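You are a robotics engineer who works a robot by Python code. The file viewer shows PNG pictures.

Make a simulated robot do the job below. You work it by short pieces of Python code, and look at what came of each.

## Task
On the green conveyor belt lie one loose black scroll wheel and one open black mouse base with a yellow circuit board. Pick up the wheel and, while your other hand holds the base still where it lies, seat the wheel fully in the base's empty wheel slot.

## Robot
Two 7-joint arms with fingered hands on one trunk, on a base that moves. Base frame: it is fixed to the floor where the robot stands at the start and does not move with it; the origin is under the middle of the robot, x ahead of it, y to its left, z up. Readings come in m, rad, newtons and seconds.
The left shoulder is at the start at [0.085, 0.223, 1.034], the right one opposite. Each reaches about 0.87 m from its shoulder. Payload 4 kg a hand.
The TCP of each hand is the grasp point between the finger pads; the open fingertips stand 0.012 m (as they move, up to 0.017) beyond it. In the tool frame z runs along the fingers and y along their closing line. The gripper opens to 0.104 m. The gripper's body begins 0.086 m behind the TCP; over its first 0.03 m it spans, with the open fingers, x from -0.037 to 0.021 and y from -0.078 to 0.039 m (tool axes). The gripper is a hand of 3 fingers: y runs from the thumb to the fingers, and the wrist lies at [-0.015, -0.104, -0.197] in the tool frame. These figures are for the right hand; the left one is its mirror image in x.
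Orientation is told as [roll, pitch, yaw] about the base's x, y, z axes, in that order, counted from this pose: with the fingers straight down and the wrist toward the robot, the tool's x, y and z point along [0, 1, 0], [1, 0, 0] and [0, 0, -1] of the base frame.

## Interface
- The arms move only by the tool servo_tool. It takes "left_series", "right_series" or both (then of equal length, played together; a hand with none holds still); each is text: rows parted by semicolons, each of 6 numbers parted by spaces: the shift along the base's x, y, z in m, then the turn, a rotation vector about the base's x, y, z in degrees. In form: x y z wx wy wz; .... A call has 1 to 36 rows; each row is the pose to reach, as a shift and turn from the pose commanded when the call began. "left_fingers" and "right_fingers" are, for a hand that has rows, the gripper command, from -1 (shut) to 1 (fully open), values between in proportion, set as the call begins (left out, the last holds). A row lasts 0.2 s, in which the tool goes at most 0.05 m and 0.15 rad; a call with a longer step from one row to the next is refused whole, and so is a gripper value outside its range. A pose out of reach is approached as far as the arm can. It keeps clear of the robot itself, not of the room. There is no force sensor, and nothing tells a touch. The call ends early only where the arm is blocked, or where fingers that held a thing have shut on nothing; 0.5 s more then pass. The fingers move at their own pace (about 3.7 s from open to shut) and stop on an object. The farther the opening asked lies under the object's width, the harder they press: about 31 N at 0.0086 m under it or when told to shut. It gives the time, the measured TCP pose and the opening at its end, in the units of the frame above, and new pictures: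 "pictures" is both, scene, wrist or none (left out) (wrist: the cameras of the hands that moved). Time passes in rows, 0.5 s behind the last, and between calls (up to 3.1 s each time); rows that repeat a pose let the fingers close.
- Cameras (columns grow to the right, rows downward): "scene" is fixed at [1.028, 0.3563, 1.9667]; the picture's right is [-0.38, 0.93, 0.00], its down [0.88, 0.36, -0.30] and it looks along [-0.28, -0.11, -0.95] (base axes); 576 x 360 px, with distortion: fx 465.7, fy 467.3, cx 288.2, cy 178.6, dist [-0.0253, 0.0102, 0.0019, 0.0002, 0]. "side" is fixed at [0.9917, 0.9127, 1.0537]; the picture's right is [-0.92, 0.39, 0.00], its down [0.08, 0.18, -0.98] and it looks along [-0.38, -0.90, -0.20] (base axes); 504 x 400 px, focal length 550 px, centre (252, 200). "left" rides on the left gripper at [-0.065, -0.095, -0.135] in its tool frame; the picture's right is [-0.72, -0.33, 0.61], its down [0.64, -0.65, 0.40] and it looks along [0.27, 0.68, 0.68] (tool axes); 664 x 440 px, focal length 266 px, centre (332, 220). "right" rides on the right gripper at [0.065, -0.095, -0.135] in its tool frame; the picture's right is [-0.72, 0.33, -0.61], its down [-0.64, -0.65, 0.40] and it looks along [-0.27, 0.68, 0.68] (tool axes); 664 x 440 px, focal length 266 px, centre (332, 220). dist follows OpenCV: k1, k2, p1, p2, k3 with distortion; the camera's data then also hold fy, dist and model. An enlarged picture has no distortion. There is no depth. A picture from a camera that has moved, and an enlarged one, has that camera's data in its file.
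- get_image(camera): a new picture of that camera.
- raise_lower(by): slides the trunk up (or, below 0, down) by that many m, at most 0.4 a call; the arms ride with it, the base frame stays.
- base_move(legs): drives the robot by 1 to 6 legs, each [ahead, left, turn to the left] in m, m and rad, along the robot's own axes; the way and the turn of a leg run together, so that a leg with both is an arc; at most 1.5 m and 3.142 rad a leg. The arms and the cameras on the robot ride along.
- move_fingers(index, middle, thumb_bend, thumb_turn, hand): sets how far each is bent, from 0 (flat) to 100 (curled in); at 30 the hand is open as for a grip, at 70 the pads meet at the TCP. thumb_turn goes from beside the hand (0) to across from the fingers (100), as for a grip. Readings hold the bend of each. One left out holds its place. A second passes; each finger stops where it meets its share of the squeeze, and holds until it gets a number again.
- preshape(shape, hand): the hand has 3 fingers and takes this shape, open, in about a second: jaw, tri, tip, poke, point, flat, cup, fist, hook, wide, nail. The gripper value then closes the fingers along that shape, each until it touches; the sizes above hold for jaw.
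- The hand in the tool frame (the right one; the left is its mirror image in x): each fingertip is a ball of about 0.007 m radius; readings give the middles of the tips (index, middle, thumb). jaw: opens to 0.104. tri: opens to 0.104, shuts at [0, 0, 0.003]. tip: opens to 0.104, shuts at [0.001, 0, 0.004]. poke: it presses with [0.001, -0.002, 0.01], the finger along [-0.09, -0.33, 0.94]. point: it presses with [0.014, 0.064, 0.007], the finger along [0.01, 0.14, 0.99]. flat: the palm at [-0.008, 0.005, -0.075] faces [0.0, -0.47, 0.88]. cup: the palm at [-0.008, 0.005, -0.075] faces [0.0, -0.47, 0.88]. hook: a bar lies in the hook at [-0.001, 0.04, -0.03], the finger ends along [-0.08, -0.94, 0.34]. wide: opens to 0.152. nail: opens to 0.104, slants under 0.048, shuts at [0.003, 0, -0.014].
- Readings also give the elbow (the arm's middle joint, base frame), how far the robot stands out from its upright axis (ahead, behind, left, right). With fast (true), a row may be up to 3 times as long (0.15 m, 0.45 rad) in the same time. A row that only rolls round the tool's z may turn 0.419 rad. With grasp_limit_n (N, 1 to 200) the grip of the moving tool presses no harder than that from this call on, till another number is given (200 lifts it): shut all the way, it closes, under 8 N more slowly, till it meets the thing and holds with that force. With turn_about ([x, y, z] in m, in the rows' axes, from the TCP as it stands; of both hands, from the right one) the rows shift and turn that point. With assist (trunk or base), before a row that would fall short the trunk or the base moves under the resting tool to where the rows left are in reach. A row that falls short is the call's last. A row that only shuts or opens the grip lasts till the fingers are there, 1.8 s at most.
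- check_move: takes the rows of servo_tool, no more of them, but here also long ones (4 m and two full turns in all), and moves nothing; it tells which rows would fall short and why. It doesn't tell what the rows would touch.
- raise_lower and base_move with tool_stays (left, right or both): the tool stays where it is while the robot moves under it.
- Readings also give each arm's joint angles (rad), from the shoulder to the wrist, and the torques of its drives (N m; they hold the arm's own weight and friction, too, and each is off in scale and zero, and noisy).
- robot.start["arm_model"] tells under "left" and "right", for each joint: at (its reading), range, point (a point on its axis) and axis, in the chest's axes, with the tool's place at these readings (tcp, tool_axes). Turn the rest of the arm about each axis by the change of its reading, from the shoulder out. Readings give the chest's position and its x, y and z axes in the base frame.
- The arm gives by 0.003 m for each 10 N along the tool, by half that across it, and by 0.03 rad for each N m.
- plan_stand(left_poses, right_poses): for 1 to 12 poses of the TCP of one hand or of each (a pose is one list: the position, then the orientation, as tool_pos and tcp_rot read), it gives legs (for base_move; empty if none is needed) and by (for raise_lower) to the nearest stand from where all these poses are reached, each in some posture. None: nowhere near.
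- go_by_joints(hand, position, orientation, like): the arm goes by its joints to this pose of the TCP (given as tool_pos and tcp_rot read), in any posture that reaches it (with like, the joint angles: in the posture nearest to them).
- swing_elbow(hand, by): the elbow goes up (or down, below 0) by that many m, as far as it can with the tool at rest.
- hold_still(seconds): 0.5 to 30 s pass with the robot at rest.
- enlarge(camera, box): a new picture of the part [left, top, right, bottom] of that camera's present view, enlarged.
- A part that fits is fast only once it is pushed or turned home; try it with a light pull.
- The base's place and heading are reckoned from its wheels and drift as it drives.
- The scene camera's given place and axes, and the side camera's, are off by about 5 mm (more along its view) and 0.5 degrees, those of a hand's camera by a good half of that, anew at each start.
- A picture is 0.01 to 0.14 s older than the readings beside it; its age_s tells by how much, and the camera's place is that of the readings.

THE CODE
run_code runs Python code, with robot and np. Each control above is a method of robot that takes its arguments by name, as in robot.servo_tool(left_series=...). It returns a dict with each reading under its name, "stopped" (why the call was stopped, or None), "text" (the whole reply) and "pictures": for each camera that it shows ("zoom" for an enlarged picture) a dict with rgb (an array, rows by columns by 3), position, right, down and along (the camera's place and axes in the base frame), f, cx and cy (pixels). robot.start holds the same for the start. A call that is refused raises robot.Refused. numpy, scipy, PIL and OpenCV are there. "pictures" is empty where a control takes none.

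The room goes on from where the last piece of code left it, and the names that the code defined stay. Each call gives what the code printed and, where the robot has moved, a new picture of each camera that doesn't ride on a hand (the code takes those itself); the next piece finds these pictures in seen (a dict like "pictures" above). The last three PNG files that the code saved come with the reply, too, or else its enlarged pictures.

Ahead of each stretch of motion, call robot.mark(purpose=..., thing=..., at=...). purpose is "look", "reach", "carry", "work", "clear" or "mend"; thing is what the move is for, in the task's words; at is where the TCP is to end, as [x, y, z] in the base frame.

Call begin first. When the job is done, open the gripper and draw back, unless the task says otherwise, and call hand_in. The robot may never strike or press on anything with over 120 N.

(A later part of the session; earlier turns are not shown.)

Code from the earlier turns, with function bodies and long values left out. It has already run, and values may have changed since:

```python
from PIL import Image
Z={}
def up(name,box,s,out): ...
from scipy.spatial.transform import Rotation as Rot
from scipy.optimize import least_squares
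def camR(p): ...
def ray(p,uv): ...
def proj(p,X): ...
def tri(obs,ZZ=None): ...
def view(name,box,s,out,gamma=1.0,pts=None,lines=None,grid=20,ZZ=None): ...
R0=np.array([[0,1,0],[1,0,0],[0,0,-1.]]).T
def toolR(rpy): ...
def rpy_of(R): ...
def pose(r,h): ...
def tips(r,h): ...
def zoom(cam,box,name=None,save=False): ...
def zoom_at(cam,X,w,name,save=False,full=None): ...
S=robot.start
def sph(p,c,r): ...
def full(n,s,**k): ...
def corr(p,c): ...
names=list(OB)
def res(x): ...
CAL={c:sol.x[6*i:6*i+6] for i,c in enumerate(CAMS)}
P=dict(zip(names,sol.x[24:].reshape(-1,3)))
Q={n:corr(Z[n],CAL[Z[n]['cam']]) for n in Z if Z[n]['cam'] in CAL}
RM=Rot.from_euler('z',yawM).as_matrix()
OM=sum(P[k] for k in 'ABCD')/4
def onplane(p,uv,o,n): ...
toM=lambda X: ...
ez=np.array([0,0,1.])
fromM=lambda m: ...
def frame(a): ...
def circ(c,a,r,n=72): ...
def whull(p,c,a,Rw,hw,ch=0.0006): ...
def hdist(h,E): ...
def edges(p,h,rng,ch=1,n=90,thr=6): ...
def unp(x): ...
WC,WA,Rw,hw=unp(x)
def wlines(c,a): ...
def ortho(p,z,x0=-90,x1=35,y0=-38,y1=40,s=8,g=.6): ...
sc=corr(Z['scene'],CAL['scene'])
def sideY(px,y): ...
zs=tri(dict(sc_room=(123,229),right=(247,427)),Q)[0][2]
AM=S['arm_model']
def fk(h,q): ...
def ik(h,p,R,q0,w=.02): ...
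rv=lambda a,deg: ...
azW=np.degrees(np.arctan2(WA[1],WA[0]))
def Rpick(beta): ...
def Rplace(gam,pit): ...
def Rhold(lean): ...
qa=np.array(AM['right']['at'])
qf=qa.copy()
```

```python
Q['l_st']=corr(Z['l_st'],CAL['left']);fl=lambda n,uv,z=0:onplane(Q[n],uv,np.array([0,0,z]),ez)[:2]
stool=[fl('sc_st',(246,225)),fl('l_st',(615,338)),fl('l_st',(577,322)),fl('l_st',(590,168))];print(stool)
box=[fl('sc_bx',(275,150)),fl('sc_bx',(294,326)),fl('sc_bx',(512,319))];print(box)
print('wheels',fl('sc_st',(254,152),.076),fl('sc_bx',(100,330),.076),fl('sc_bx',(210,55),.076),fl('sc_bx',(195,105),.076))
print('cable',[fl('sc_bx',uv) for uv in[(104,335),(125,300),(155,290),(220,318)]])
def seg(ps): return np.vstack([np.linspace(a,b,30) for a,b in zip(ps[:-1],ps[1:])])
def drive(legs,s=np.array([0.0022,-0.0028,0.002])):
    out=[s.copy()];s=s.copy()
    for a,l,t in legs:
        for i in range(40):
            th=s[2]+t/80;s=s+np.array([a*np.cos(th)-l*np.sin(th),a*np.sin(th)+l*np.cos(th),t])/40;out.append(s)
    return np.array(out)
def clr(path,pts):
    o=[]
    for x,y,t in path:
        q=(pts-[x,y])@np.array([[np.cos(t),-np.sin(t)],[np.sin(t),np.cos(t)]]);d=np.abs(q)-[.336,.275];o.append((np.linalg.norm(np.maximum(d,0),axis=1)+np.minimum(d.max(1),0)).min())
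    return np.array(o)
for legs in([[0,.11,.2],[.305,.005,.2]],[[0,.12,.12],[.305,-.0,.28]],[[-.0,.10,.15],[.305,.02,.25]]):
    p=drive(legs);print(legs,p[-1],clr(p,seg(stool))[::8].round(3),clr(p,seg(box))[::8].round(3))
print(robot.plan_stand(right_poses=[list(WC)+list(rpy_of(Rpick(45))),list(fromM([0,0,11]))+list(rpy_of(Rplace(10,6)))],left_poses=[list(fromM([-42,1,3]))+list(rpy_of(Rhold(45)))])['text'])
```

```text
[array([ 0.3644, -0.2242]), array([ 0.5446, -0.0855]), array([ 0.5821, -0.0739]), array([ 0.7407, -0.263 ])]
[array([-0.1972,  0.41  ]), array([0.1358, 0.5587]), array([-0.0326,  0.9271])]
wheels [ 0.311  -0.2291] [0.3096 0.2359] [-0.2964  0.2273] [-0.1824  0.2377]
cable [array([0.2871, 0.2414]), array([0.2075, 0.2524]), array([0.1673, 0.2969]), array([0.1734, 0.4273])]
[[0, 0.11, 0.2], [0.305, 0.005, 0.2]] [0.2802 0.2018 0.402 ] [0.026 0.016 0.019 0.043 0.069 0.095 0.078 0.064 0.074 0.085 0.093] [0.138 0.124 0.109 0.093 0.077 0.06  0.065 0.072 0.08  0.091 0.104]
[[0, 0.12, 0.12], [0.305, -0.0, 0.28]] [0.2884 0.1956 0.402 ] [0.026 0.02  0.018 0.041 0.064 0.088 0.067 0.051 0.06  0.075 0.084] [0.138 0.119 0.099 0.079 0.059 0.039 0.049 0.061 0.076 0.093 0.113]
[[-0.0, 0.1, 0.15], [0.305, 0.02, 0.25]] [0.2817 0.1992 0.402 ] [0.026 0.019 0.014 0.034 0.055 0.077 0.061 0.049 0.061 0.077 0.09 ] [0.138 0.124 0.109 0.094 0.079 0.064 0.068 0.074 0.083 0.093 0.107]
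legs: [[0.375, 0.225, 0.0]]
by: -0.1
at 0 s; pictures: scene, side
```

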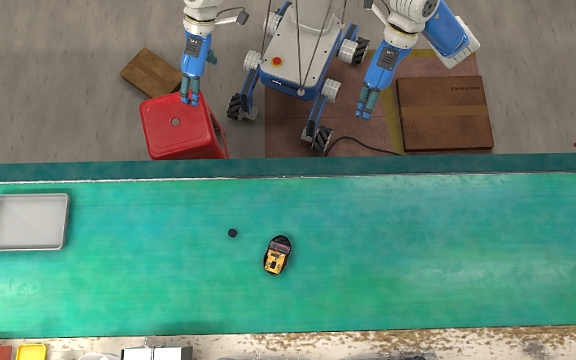

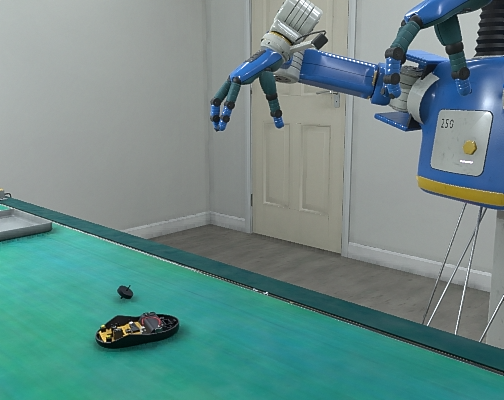

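```python
legs=[[-.012,.11,.17],[.322,0.0,.23]]
p=drive(legs);print(p[-1],clr(p,seg(stool)).min(),clr(p,seg(box)).min())
def show(r,hs=('right','left')):
    global L;L=r
    print('t',r['clock'],'stopped',r['stopped'],'base',r.get('robot x, y, heading'),'chest',r.get('chest position'))
    for h in hs: print(h,*[(k,r.get(h+'_'+k)) for k in('tool_pos','tcp_rot','grip_width','shape','bend','fingertips','joint angles','elbow')])
robot.mark(purpose='reach',thing='scroll wheel',at=[float(v) for v in WC])
r=robot.base_move(legs=legs);show(r);print(r['text'][-300:])
for c in ('right','left'):
    p=robot.get_image(camera=c)['pictures'][c]; Z[c+'1']=p
    Image.fromarray(p['rgb']).save(c+'.png')
```

```text
[0.2889 0.1966 0.402 ] 0.0160721480608797 0.055304215002939805
t 3.3 stopped None base [0.2794, 0.1943, 0.4] chest [0.2831, 0.1979, 1.0293]
right ('tool_pos', [0.845, 0.3982, 0.9866]) ('tcp_rot', [0.001, 0.001, 0.399]) ('grip_width', 0.104) ('shape', 'jaw') ('bend', [30.0, 30.0, 30.0, 97.0]) ('fingertips', [[0.006, 0.0576, 0.002], [-0.0113, 0.059, 0.0035], [0.0003, -0.059, 0.0019]]) ('joint angles', [1.632, 0.838, -1.114, 1.756, -1.944, 1.552, -1.899]) ('elbow', [0.7623, 0.026, 1.121])
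left ('tool_pos', [0.6145, 0.7072, 1.0499]) ('tcp_rot', [0.0, 0.003, 0.403]) ('grip_width', 0.1036) ('shape', 'jaw') ('bend', [30.0, 30.0, 30.0, 97.0]) ('fingertips', [[-0.006, 0.0586, 0.0023], [0.0109, 0.0593, 0.004], [-0.0002, -0.0579, 0.0025]]) ('joint angles', [0.833, 1.131, 0.117, 1.974, 1.192, -2.009, 0.55]) ('elbow', [0.3346, 0.7464, 0.9887])
6]
right_elbow: [0.7623, 0.026, 1.121]
trunk travel left (down, up): [-0.442, 0.498]
robot x, y, heading: [0.2794, 0.1943, 0.4]
stands out: [0.675, 0.329, 0.568, 0.407]
chest position: [0.2831, 0.1979, 1.0293]
chest axes: [[0.9206, 0.3904, -0.0033], [-0.3904, 0.9206, -0.0012], [0.0025, 0.0024, 1.0]]
at 3 s; pictures: scene, side, right.png, left.png
```

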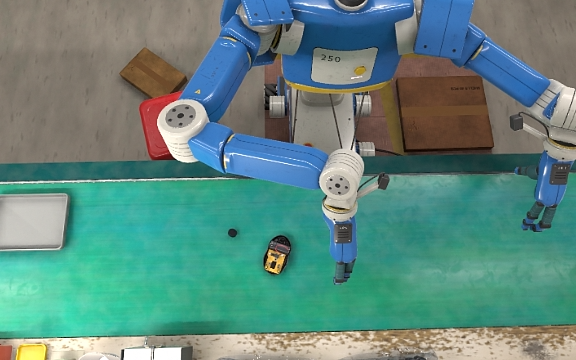

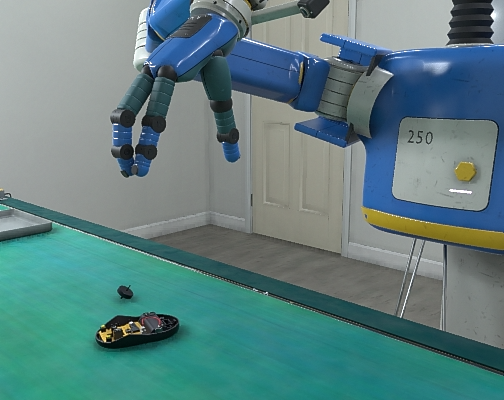

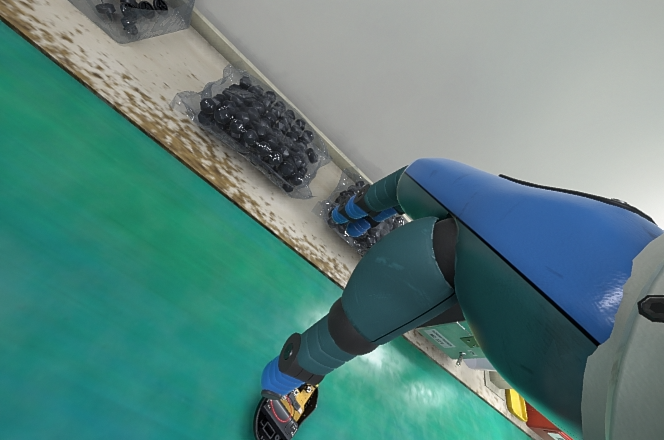

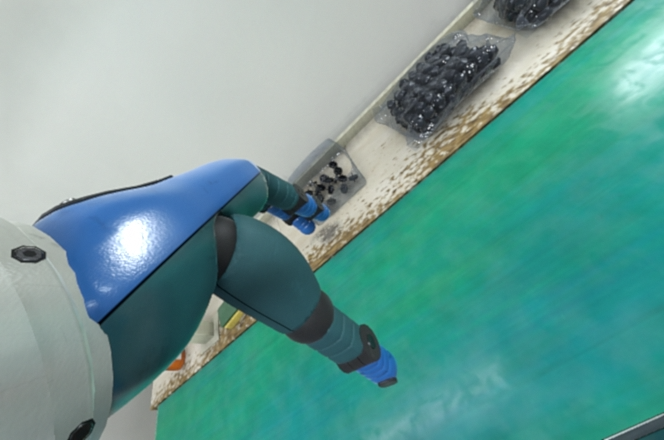

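```python
S1=L;t1=tips(S1,'right')
zoom_at('side',t1.mean(0)*.75+t1[2]*.25,150,'si_t1');zoom_at('scene',t1.mean(0),70,'sc_t1')
zoom('right',[240,370,340,440],'r_m3')
robot.mark(purpose='reach',thing='scroll wheel',at=[float(v) for v in WC])
r=robot.preshape(shape='tip',hand='right');show(r,['right']);S2=r;t2=tips(r,'right')
zoom_at('side',pose(r,'right')[0]+[0,0,.03],190,'si_t2');zoom('right',[240,170,460,410],'r_t2')
for n in('si_t1','sc_t1','si_t2','r_t2','r_m3'):Q[n]=corr(Z[n],CAL[Z[n]['cam']])
def full(n,s,out=None,**k):
    H,W=Q[n]['rgb'].shape[:2];k.setdefault('grid',50); return view(n,(0,0,W,H),s,out,ZZ=Q,**k)
full('si_t1',2.5,'v1',lines=[sph(Q['si_t1'],c,.007) for c in t1]);full('si_t2',2.5,'v2',lines=[sph(Q['si_t2'],c,.007) for c in t2]);full('sc_t1',2,'v3',lines=[sph(Q['sc_t1'],c,.007) for c in t1]);
```

```text
t 4.2 stopped None base [0.2792, 0.1943, 0.4] chest [0.282, 0.1968, 1.0294]
right ('tool_pos', [0.845, 0.3971, 0.9868]) ('tcp_rot', [0.001, 0.001, 0.399]) ('grip_width', 0.1032) ('shape', 'tip') ('bend', [31.0, 92.0, 30.0, 97.0]) ('fingertips', [[0.001, 0.0587, 0.0026], [-0.0084, -0.0031, -0.0461], [0.0003, -0.059, 0.0019]]) ('joint angles', [1.632, 0.838, -1.114, 1.756, -1.944, 1.552, -1.899]) ('elbow', [0.7623, 0.026, 1.121])
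at 4 s; pictures: scene, side, v1.png, v2.png, v3.png
```

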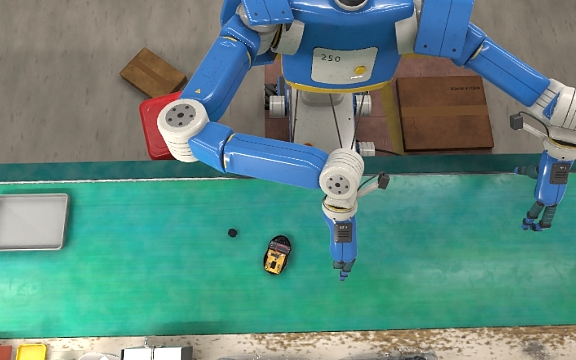

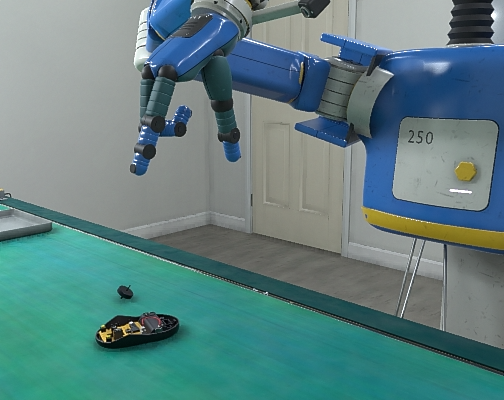

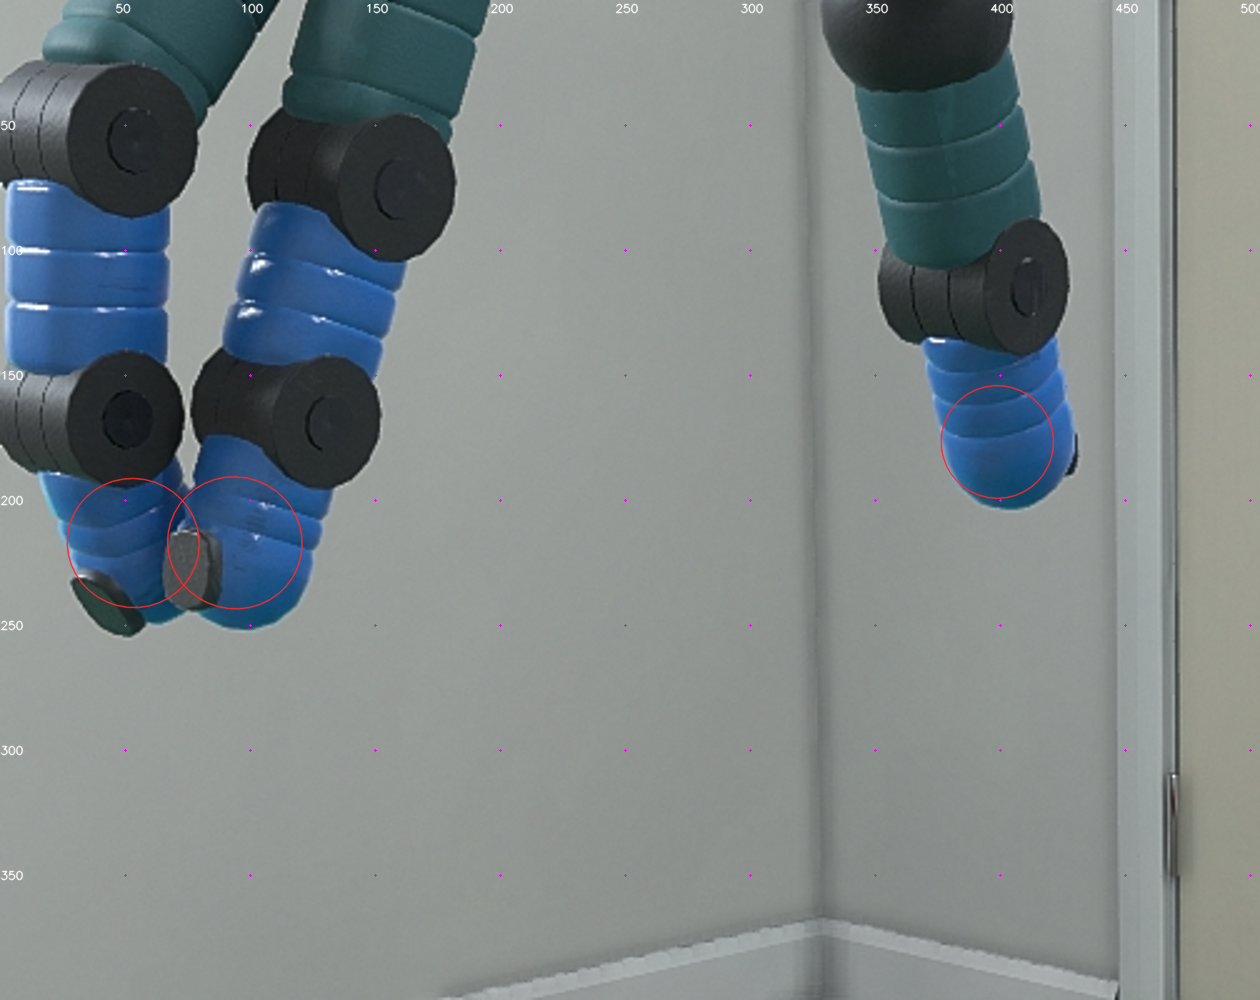

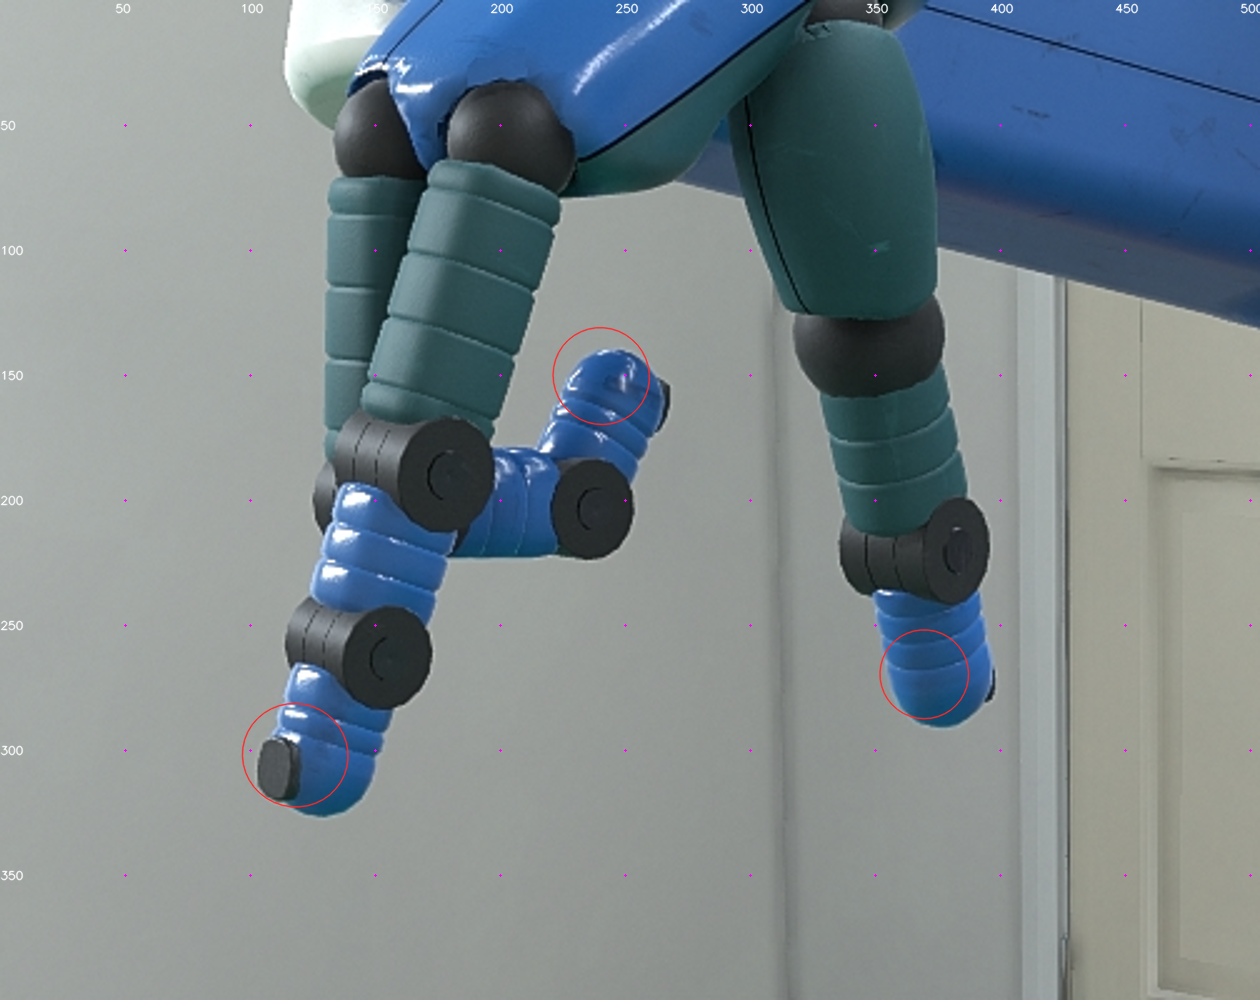

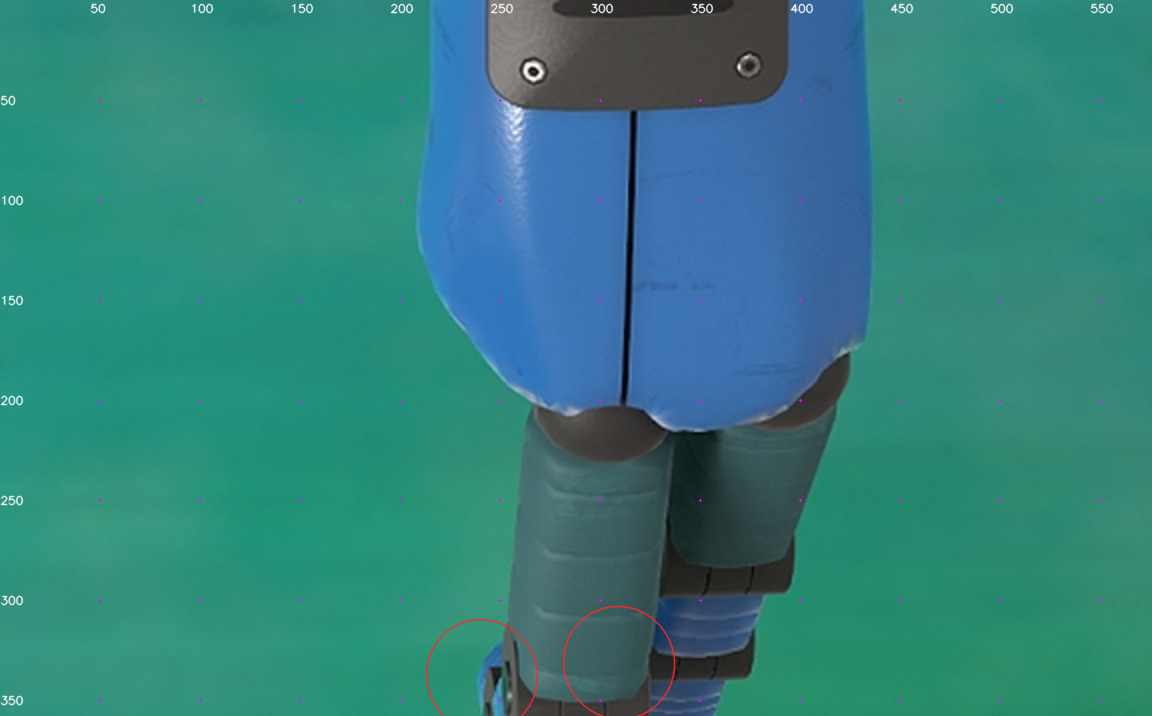

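```python
def chest(r):
    u,s,vt=np.linalg.svd(np.array(r['chest axes']).T);return np.array(r['chest position']),u@vt
o,Rb=chest(L);BETA=50;Rp=Rpick(BETA)
pre=WC-Rp[:,2]*.065+ez*.03
q,e,m=ik('right',Rb.T@(pre-o),Rb.T@Rp,qf);print(pre,q,e,m)
qg,e,m=ik('right',Rb.T@(WC-o),Rb.T@Rp,q);print(qg,e,m,Rb@fk('right',qg)[2][3]+o)
q0=np.array(L['right_joint angles'])
for t in np.linspace(0,1,11):
    p,R,pts=fk('right',q0+(q-q0)*t);print(round(t,1),Rb@p+o,'cam',Rb@(p+R@[.065,-.095,-.135])+o,'wrist',Rb@pts[5]+o,'elb',Rb@pts[3]+o)
qpre=q
print(onplane(sc,(288,332),np.array([0,0,.75]),ez),onplane(sc,(190,348),np.array([0,0,.88]),ez))
```

```text
[0.9151 0.1179 0.832 ] [ 0.7689  1.021  -0.4787  0.9734  2.1763 -1.6652 -0.465 ] 0.00016746742028526829 [1.9208 1.4224 2.0869 0.9385 0.6861 0.342  2.537 ]
[ 0.5464  0.969  -0.3971  1.1841  2.1001 -1.5307 -0.4586] 0.00010945108953584995 [1.6984 1.3704 2.1686 1.1492 0.7623 0.4764 2.5434] [ 0.6788 -0.135   0.8941]
0.0 [0.8388 0.402  0.9883] cam [0.7254 0.4255 1.1228] wrist [0.7479 0.3485 1.1856] elb [0.7587 0.0334 1.1235]
0.1 [0.7801 0.4573 0.9934] cam [0.7506 0.4241 1.1651] wrist [0.791  0.3314 1.178 ] elb [0.7626 0.0206 1.1016]
0.2 [0.7647 0.4974 1.0668] cam [0.8159 0.4007 1.2064] wrist [0.8336 0.309  1.1657] elb [0.7644 0.0071 1.0801]
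0.3 [0.8278 0.4996 1.1611] cam [0.9092 0.3511 1.2142] wrist [0.8744 0.2811 1.1488] elb [ 0.7642 -0.0071  1.0592]
0.4 [0.9561 0.4507 1.2116] cam [0.9974 0.2829 1.1718] wrist [0.9124 0.248  1.1277] elb [ 0.7621 -0.0219  1.0391]
0.5 [1.0938 0.3608 1.1769] cam [1.0473 0.213  1.0904] wrist [0.9463 0.2099 1.1028] elb [ 0.7581 -0.0371  1.0199]
0.6 [1.178  0.2608 1.0646] cam [1.0469 0.1583 1.003 ] wrist [0.9751 0.167  1.0748] elb [ 0.7522 -0.0527  1.0019]
0.7 [1.1763 0.1849 0.9257] cam [1.0107 0.1236 0.9433] wrist [0.998  0.1201 1.0443] elb [ 0.7446 -0.0685  0.9851]
0.8 [1.1025 0.1484 0.8225] cam [0.9677 0.0984 0.9263] wrist [1.0142 0.0695 1.0122] elb [ 0.7354 -0.0845  0.9697]
0.9 [1.0012 0.1373 0.7929] cam [0.9412 0.064  0.9429] wrist [1.0232 0.0161 0.9796] elb [ 0.7247 -0.1006  0.9558]
1.0 [0.9151 0.1179 0.832 ] cam [0.9364 0.0067 0.9686] wrist [ 1.0247 -0.0395  0.9473] elb [ 0.7127 -0.1166  0.9436]
[1.0422 0.3667 0.75  ] [1.1543 0.1791 0.88  ]
at 4 s; pictures: none, as the robot has not moved
```

```python
def rowstr(rows): return '; '.join(' '.join('%.5f'%v for v in r) for r in rows)
def rel(p0,Ra,p,R): return np.r_[p-p0,np.degrees(Rot.from_matrix(R@Ra.T).as_rotvec())]
p0,Ra=pose(L,'right')
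print(robot.check_move(right_series=rowstr([rel(p0,Ra,pre,Rp),rel(p0,Ra,WC,Rp)]))['text'])
Q['left']=corr(Z['left'],CAL['left'])
Q['right0']=corr(S['pictures']['right'],CAL['right']);Q['left0']=corr(S['pictures']['left'],CAL['left'])
view('right0',(270,0,400,120),6,'v1',ZZ=Q);view('left0',(285,0,415,100),6,'v2',ZZ=Q);
```

```text
right hand would fall short: row 1, 2 (row 1: joint 7 at its end (1 is at the shoulder); short by 0.098 m and 0.349 rad; another posture of the arm reaches the last pose; with assist the robot looks for a place from which the rows are in reach)
right fingertips at the last pose, as now bent (base frame): [[0.887, 0.19, 0.759], [0.905, 0.117, 0.783], [0.845, 0.081, 0.758]]
at 4 s; pictures: scene, side, v1.png, v2.png
```

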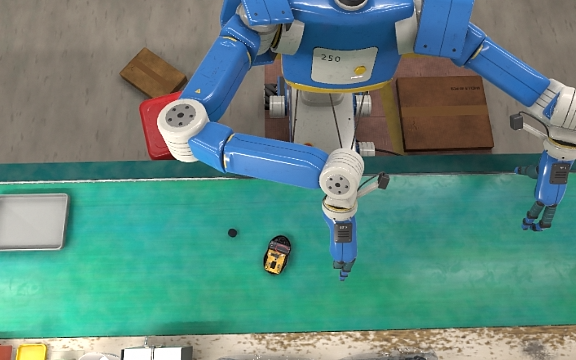

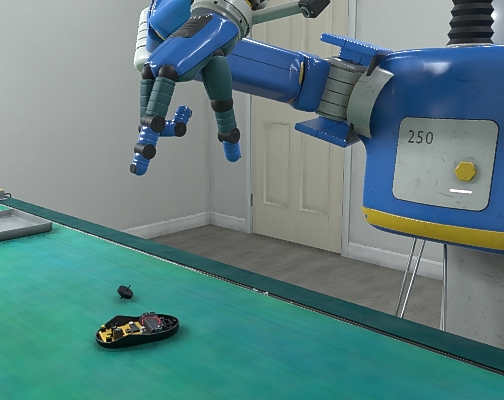

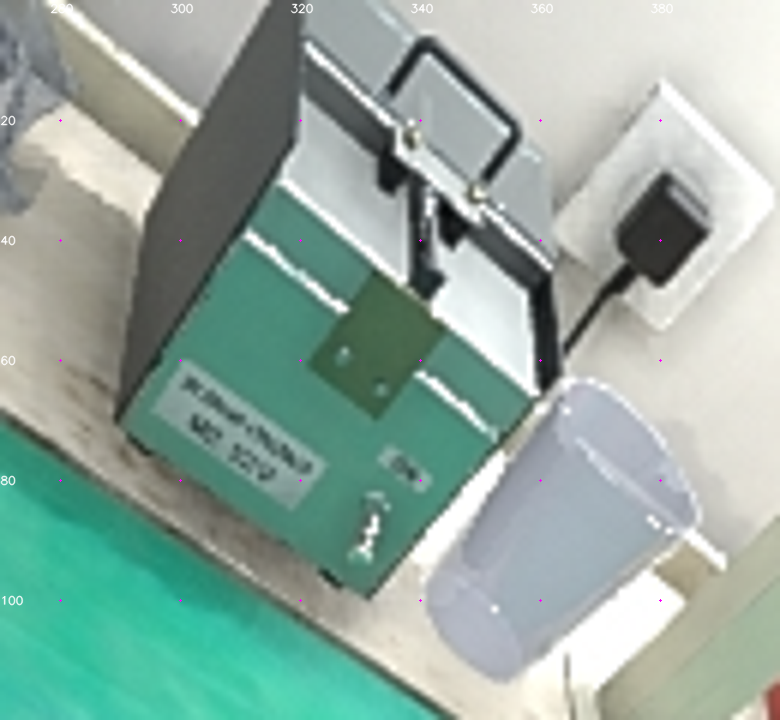

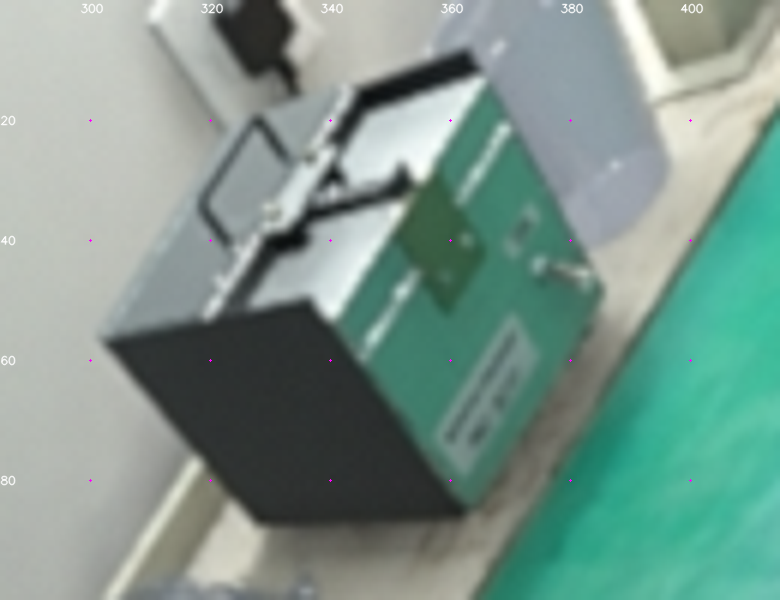

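```python
nb=np.array([.916,.401,0])
for a,b in[((316,30),(340,53)),((341,6.5),(318.5,34)),((359,65),(365,12)),((330,92),(383,47))]:
    X=tri(dict(right0=a,left0=b),Q)[0];print(X,X@nb)
def jpath(q):
    T=[];C=[]
    for t in np.linspace(0,1,31):
        p,R,pts=fk('right',q0+(q-q0)*t);T.append(Rb@p+o);C+=[Rb@(p+R@v)+o for v in([0,.066,.01],[0,-.066,.01],[.08,-.1,-.14])]
    T=np.array(T);C=np.array(C);d=T[-1]-T[0];s=np.clip((T-T[0])@d/(d@d),0,1)
    dev=np.linalg.norm(T-T[0]-np.outer(s,d),axis=1).max()
    bx=np.linalg.norm(np.c_[np.maximum(1.12-C@nb,0),np.maximum(C[:,2]-.91,0)],axis=1).min()
    return dev,(C@nb).max(),C[:,2].min(),bx
for pe,be in[([.90,.13,.90],50),([.88,.14,.93],50),([.86,.15,.93],50),([.88,.14,.93],30),([.85,.16,.93],15),([.85,.2,.97],50),([.8,.2,.97],30)]:
    q,e,m=ik('right',Rb.T@(pe-o),Rb.T@Rpick(be),qf);print(pe,be,q.round(2),round(e,3),np.round(jpath(q),3))
```

```text
[1.1632 0.1613 0.8761] 1.1301827701259455
[1.2625 0.1637 0.9161] 1.2221135064096413
[1.206  0.047  0.8812] 1.123597172976356
[1.1811 0.0578 0.7919] 1.1050808002835395
[0.9, 0.13, 0.9] 50 [ 0.79  1.1  -0.43  1.14  2.23 -1.65 -0.29] 0.0 [0.329 1.201 0.844 0.   ]
[0.88, 0.14, 0.93] 50 [ 0.76  1.13 -0.37  1.27  2.25 -1.62 -0.18] 0.0 [0.319 1.181 0.872 0.016]
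[0.86, 0.15, 0.93] 50 [ 0.7   1.14 -0.32  1.39  2.23 -1.58 -0.12] 0.0 [0.305 1.163 0.873 0.031]
[0.88, 0.14, 0.93] 30 [ 0.76  1.28 -0.41  1.51  2.11 -1.45 -0.24] 0.0 [0.301 1.144 0.9   0.061]
[0.85, 0.16, 0.93] 15 [ 0.72  1.4  -0.41  1.83  1.95 -1.26 -0.14] 0.0 [0.265 1.082 0.916 0.119]
[0.85, 0.2, 0.97] 50 [ 0.81  1.09 -0.34  1.44  2.2  -1.54  0.03] 0.0 [0.298 1.151 0.918 0.072]
[0.8, 0.2, 0.97] 30 [ 0.76  1.3  -0.33  1.84  2.07 -1.35  0.08] 0.0 [0.27  1.07  0.945 0.142]
at 4 s; pictures: none, as the robot has not moved
```

```python
pe=np.array([.878,.134,.905]);Re=Rpick(42)
q,e,m=ik('right',Rb.T@(pe-o),Rb.T@Re,qf);print(q)
fl_=lambda v:[float(x) for x in v]
robot.mark(purpose='reach',thing='scroll wheel',at=fl_(WC))
try:
    r=robot.go_by_joints(hand='right',position=fl_(pe),orientation=fl_(rpy_of(Re)),like=fl_(q));show(r);print(r['text'][:200])
    p=robot.get_image(camera='right')['pictures']['right'];Image.fromarray(p['rgb']).save('right.png')
except robot.Refused as ex: print('refused',ex)
```

```text
[ 0.7022  1.1833 -0.3758  1.3766  2.1787 -1.5402 -0.254 ]
t 10.8 stopped None base [0.2792, 0.1943, 0.4] chest [0.2833, 0.1955, 1.03]
right ('tool_pos', [0.8787, 0.1346, 0.9048]) ('tcp_rot', [0.732, -0.002, 1.183]) ('grip_width', 0.1037) ('shape', 'tip') ('bend', [30.0, 93.0, 30.0, 97.0]) ('fingertips', [[0.001, 0.0581, 0.0019], [-0.0094, -0.0042, -0.0474], [0.0003, -0.059, 0.0019]]) ('joint angles', [0.691, 1.178, -0.354, 1.412, 2.161, -1.532, -0.225]) ('elbow', [0.6917, -0.1651, 0.9658])
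left ('tool_pos', [0.6124, 0.7072, 1.0521]) ('tcp_rot', [0.002, 0.001, 0.403]) ('grip_width', 0.1036) ('shape', 'jaw') ('bend', [30.0, 30.0, 30.0, 97.0]) ('fingertips', [[-0.006, 0.0586, 0.0023], [0.0109, 0.0593, 0.004], [-0.0002, -0.0579, 0.0025]]) ('joint angles', [0.831, 1.131, 0.117, 1.974, 1.192, -2.005, 0.55]) ('elbow', [0.3349, 0.7464, 0.9871])
clock: 10.8
left_tool_pos: [0.6124, 0.7072, 1.0521]
left_tcp_rot: [0.002, 0.001, 0.403]
left_grip_width: 0.1036
left_shape: jaw
left_bend: [30.0, 30.0, 30.0, 97.0]
left_fingertips: [[-0.006, 0.0586, 0
at 11 s; pictures: scene, side, right.png
```

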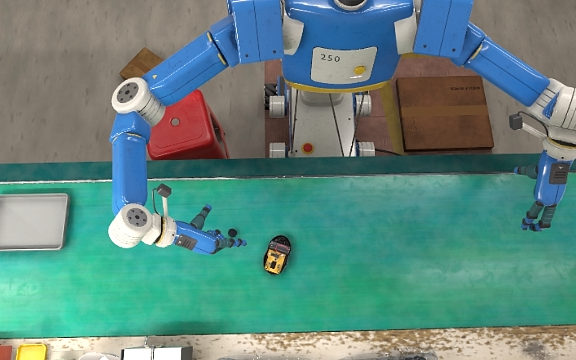

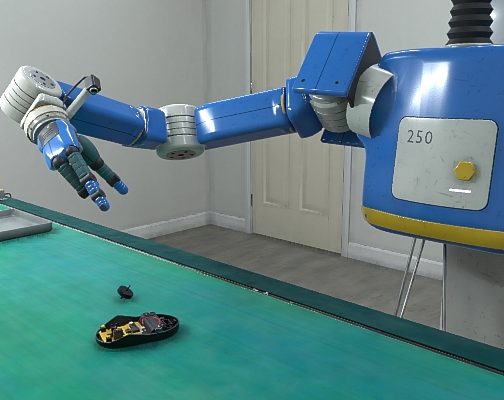

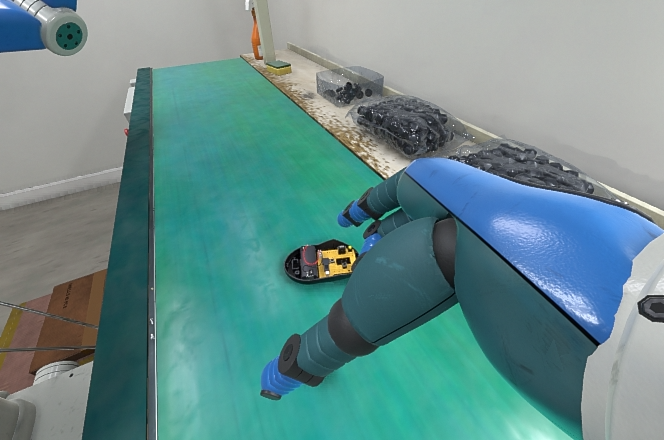

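```python
S3=L;t3=tips(L,'right')
def zq(cam,X,w,n):
    zoom_at(cam,X,w,n);Q[n]=corr(Z[n],CAL[cam]);return Q[n]
zq('right',fromM([0,2,6]),56,'r_m4');zq('side',t3[[0,2]].mean(0),64,'si_t3');zq('scene',t3[[0,2]].mean(0),80,'sc_t3')
def box_l(x0,x1,y0,y1,z0,z1):
    a=[[x0,y0],[x1,y0],[x1,y1],[x0,y1],[x0,y0]]
    return [fromM([p+[z] for p in a]) for z in(z0,z1)]+[fromM([p+[z0],p+[z1]]) for p in a[:4]]
full('r_m4',2,'v1',gamma=.6,grid=20)
full('si_t3',2,'v2',lines=[sph(Q['si_t3'],c,.007) for c in t3]);full('sc_t3',2,'v3',lines=[sph(Q['sc_t3'],c,.007) for c in t3]);
```

```text
at 11 s; pictures: v1.png, v2.png, v3.png
```

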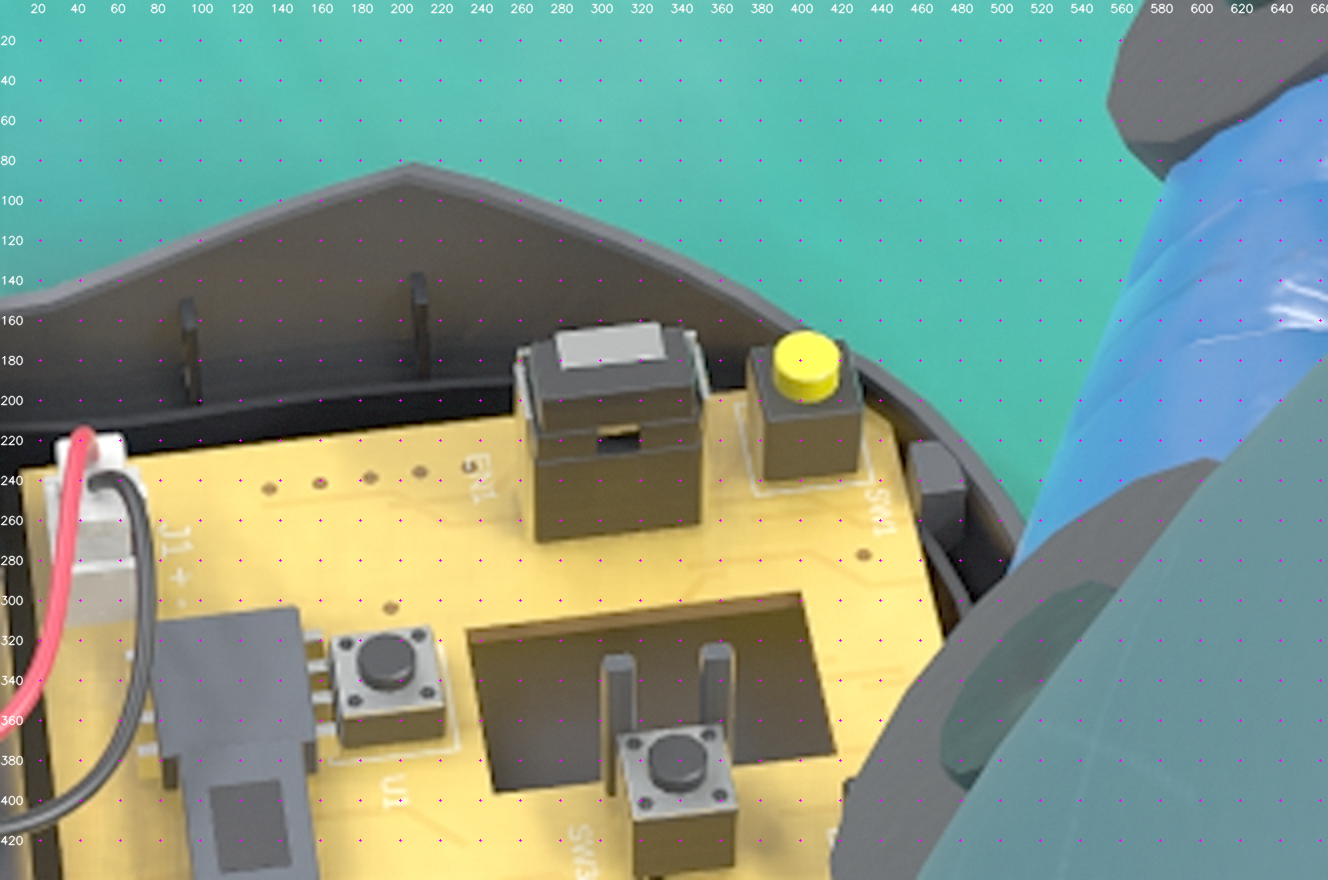

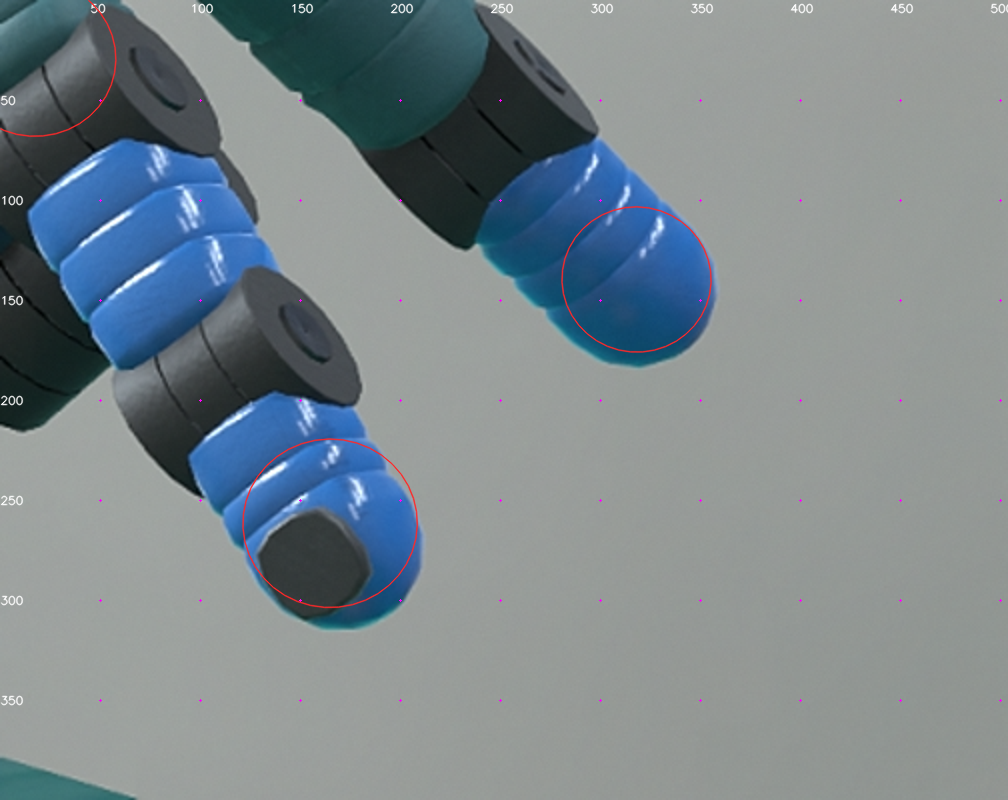

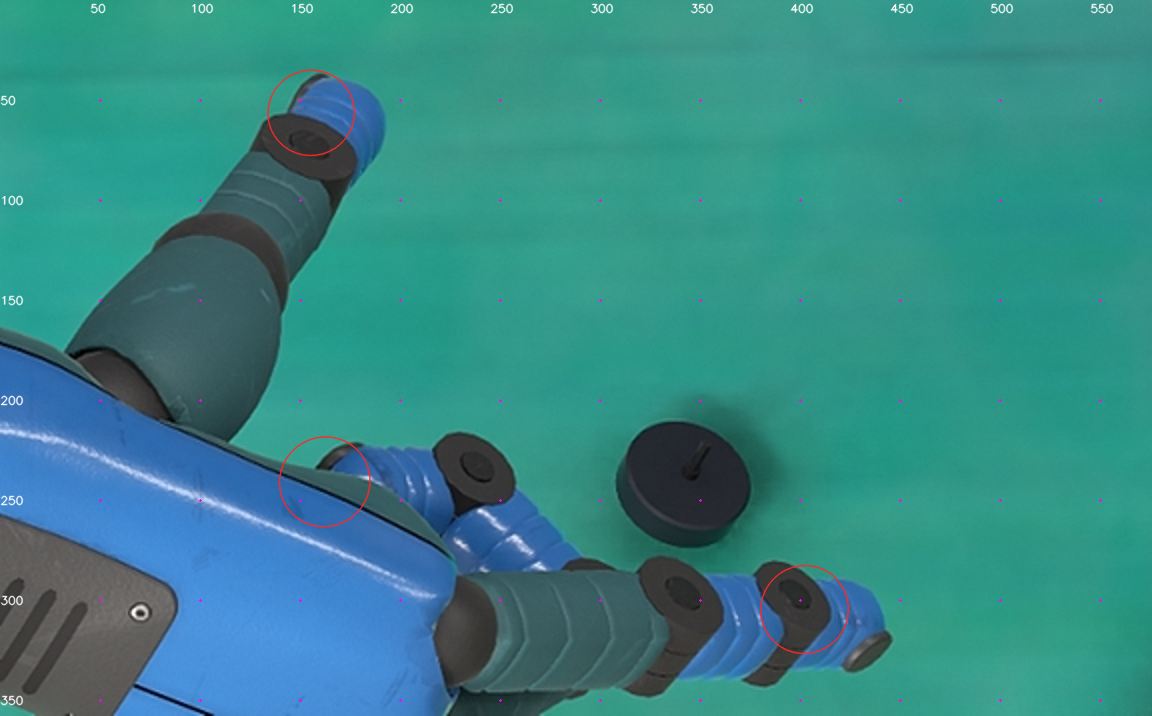

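```python
Xi=tri(dict(si_t3=(168.5,271),sc_t3=(421,312.5)),Q);Xt=tri(dict(si_t3=(317.5,143),sc_t3=(169.5,63)),Q)
print(Xi,Xt,Xi[0]-t3[0],Xt[0]-t3[2])
D=(Xi[0]-t3[0]+Xt[0]-t3[2])/2
PM={k:(P[k]-OM)@RM*1000 for k in names if k[0]!='w'}
def pnp(n,obs,c0=None,sp=.006,sr=.01,extra=None):
    c0=CAL[Z[n]['cam']] if c0 is None else c0
    X=np.array([fromM(PM[k]) for k in obs]);U=np.array(list(obs.values()),float)
    s=least_squares(lambda c:np.r_[(proj(corr(Z[n],c),X)-U).ravel()/.7,(c-c0)[:3]/sp,(c-c0)[3:]/sr],c0,x_scale=.001)
    q=corr(Z[n],s.x);print(n,'rms px',np.std(proj(q,X)-U),'shift',q['position']-corr(Z[n],c0)['position'],'rot',(s.x-c0)[3:]);Q[n]=q;return s.x
ob=dict(sw1=(806,356),sw3=(677,755),sw4=(384,654),A=(493,794),B=(466,629),C=(802,591),D=(838,755),pb=(618,662),pf=(716,651),eib=(561,368),eif=(667,359),eob=(556,333),eof=(660,323),v1=(863,555),v3=(390,608))
pnp('r_m4',{k:np.array(v)/2 for k,v in ob.items()})
for uv in[(596,434),(639,430),(597,453),(640,449),(618,455),(618,429),(535,543),(702,524)]: print(uv,toM(onplane(Q['r_m4'],np.array(uv)/2,fromM([0,11.7,0]),RM[:,1])))
for uv in[(602,690),(636,690),(700,680),(735,680)]: print(uv,toM(onplane(Q['r_m4'],np.array(uv)/2,fromM([0,-6.6,0]),RM[:,1])))
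view('r_m4',(245,150,375,280),8,'v1',.5,ZZ=Q,grid=10);
```

```text
(array([0.899 , 0.1956, 0.9039]), array([0.2161, 0.2161])) (array([0.8557, 0.0858, 0.9038]), array([0.3589, 0.3589])) [ 0.0002  0.0065 -0.0003] [0.0007 0.0052 0.0003]
r_m4 rms px 0.5338941256895139 shift [ 0.0015  0.0067 -0.0006] rot [ 0.0068 -0.0051 -0.0047]
(596, 434) [-1.34 11.7   9.29]
(639, 430) [ 1.17 11.7   9.23]
(597, 453) [-1.28 11.7   7.61]
(640, 449) [ 1.24 11.7   7.55]
(618, 455) [-0.05 11.7   7.23]
(618, 429) [-0.05 11.7   9.52]
(535, 543) [-4.97 11.7   0.16]
(702, 524) [ 4.95 11.7   0.22]
(602, 690) [-3.69 -6.6   8.99]
(636, 690) [-1.78 -6.6   8.65]
(700, 680) [ 1.82 -6.6   8.9 ]
(735, 680) [ 3.8  -6.6   8.56]
at 11 s; pictures: v1.png
```

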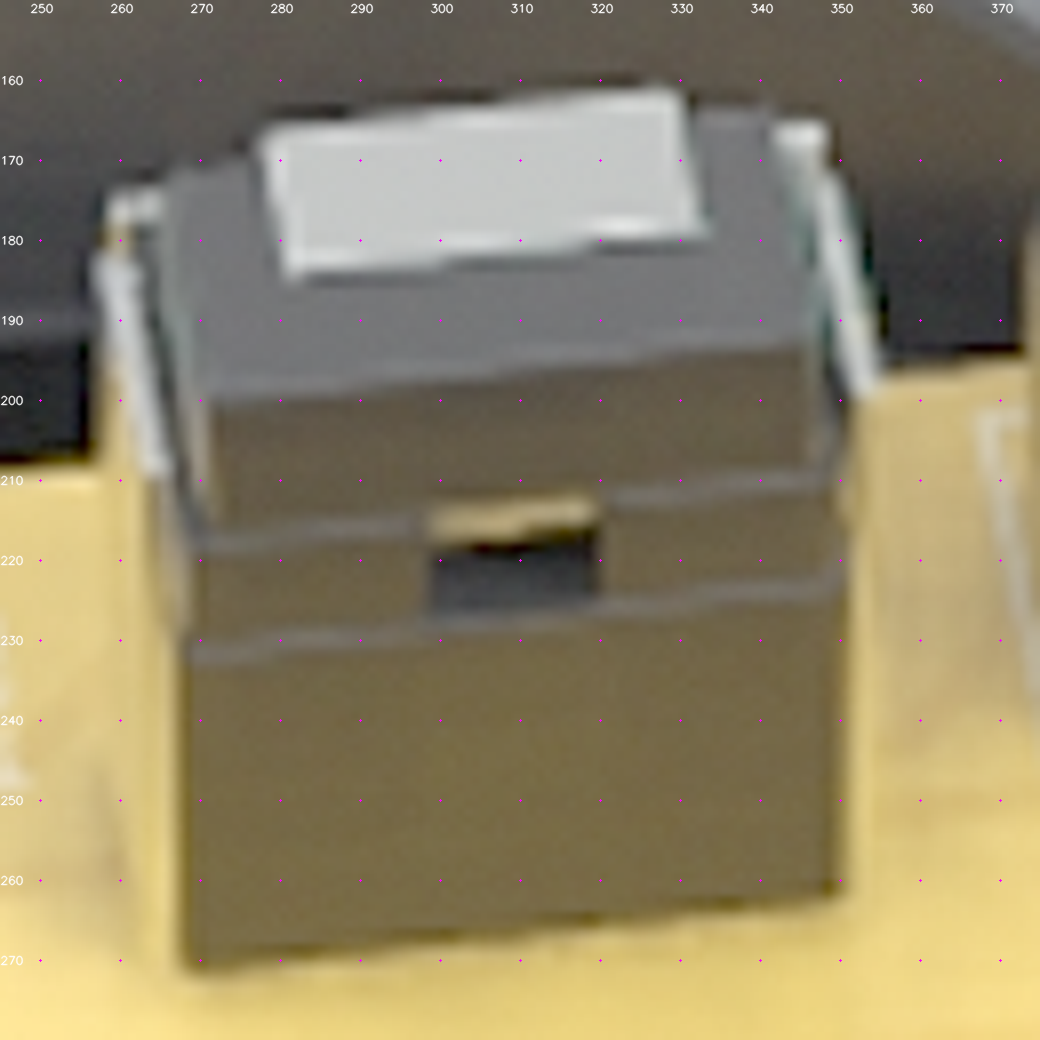

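```python
from scipy.spatial.transform import Slerp
from scipy.interpolate import PchipInterpolator
CMD={'right':(pe.copy(),Re.copy()),'left':pose(L,'left')}
def ease(n): t=np.arange(1,n+1)/n;return t*t*(3-2*t)
def mkrows(h,p,R,n,via=None,rend=1.0):
    p0,Ra=CMD[h];s=ease(n);w=Rot.from_matrix(R@Ra.T).as_rotvec()
    if via is None: ps=p0+np.outer(s,p-p0)
    else:
        from math import comb
        C=[p0]+list(via)+[p];k=len(C)-1;ps=sum(np.outer(comb(k,i)*(1-s)**(k-i)*s**i,C[i]) for i in range(k+1))
    t=np.clip(np.arange(1,n+1)/n/rend,0,1);sr=t*t*(3-2*t)
    return np.c_[ps-p0,np.degrees(np.outer(sr,w))]
def play(check=False,quiet=False,**kw):
    a={};hs=[]
    for k,v in kw.items():
        if k in('left','right'):a[k+'_series']=rowstr(v);hs.append(k)
        else:a[k]=v
    if check: print(robot.check_move(**{k:v for k,v in a.items() if k.endswith('series')})['text']);return
    r=robot.servo_tool(**a)
    for h in hs:
        p0,Ra=CMD[h];v=kw[h][-1];CMD[h]=(p0+v[:3],Rot.from_rotvec(np.radians(v[3:])).as_matrix()@Ra)
    show(r,hs)
    for h in hs: print(h,'read-cmd mm/deg',(rel(*CMD[h],*pose(r,h))*[1000,1000,1000,1,1,1]).round(2))
    ex=[l for l in r['text'].split('\n') if not l.startswith(('left_','right_','clock','trunk travel','robot x','stands','chest'))]
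    if ex:print(ex)
    return r
dgrip=.0028
def wup(R,a): u=-R[:,2];u=u-a*(u@a);return u/np.linalg.norm(u)
Gp=WC+wup(Rp,WA)*dgrip
hov=Gp+ez*.022-Rp[:,2]*.008-Rp@[.0005,0,.006]-D
robot.mark(purpose='reach',thing='scroll wheel',at=fl_(Gp-D))
r=play(right=mkrows('right',hov,Rp,12),right_fingers=-.37)
def look_w(tag):
    t=tips(L,'right')+D;c=(t[[0,2]].mean(0)+WC)/2
    zq('side',c,64,'si_'+tag);zq('scene',c,48,'sc_'+tag);zq('right',c-D,150,'r_'+tag)
    Q['r_'+tag]['position']=Q['r_'+tag]['position']+D
    for i,n in enumerate(('si_','sc_','r_')): full(n+tag,2,'v%d'%(i+1),lines=[sph(Q[n+tag],c,.007) for c in t[[0,2]]]+wlines(WC,WA)[:1],gamma=.7)
    return t
t4=look_w('t4')
```

```text
t 13.7 stopped None base [0.2792, 0.1943, 0.4] chest [0.2833, 0.1955, 1.03]
right ('tool_pos', [0.8823, 0.1258, 0.7932]) ('tcp_rot', [0.873, 0.0, 1.184]) ('grip_width', 0.0354) ('shape', 'tip') ('bend', [58.0, 93.0, 57.0, 100.0]) ('fingertips', [[0.0013, 0.0226, 0.0032], [-0.0094, -0.0042, -0.0474], [-0.0004, -0.0239, 0.0029]]) ('joint angles', [0.592, 1.016, -0.398, 1.19, 2.135, -1.559, -0.419]) ('elbow', [0.6897, -0.1461, 0.9097])
right read-cmd mm/deg [ 1.35  0.04  0.75  0.01  0.02 -0.02]
["right joints allow a turn about the tool's z of: [2.793, -0.698]"]
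at 14 s; pictures: scene, side, v1.png, v2.png, v3.png
```

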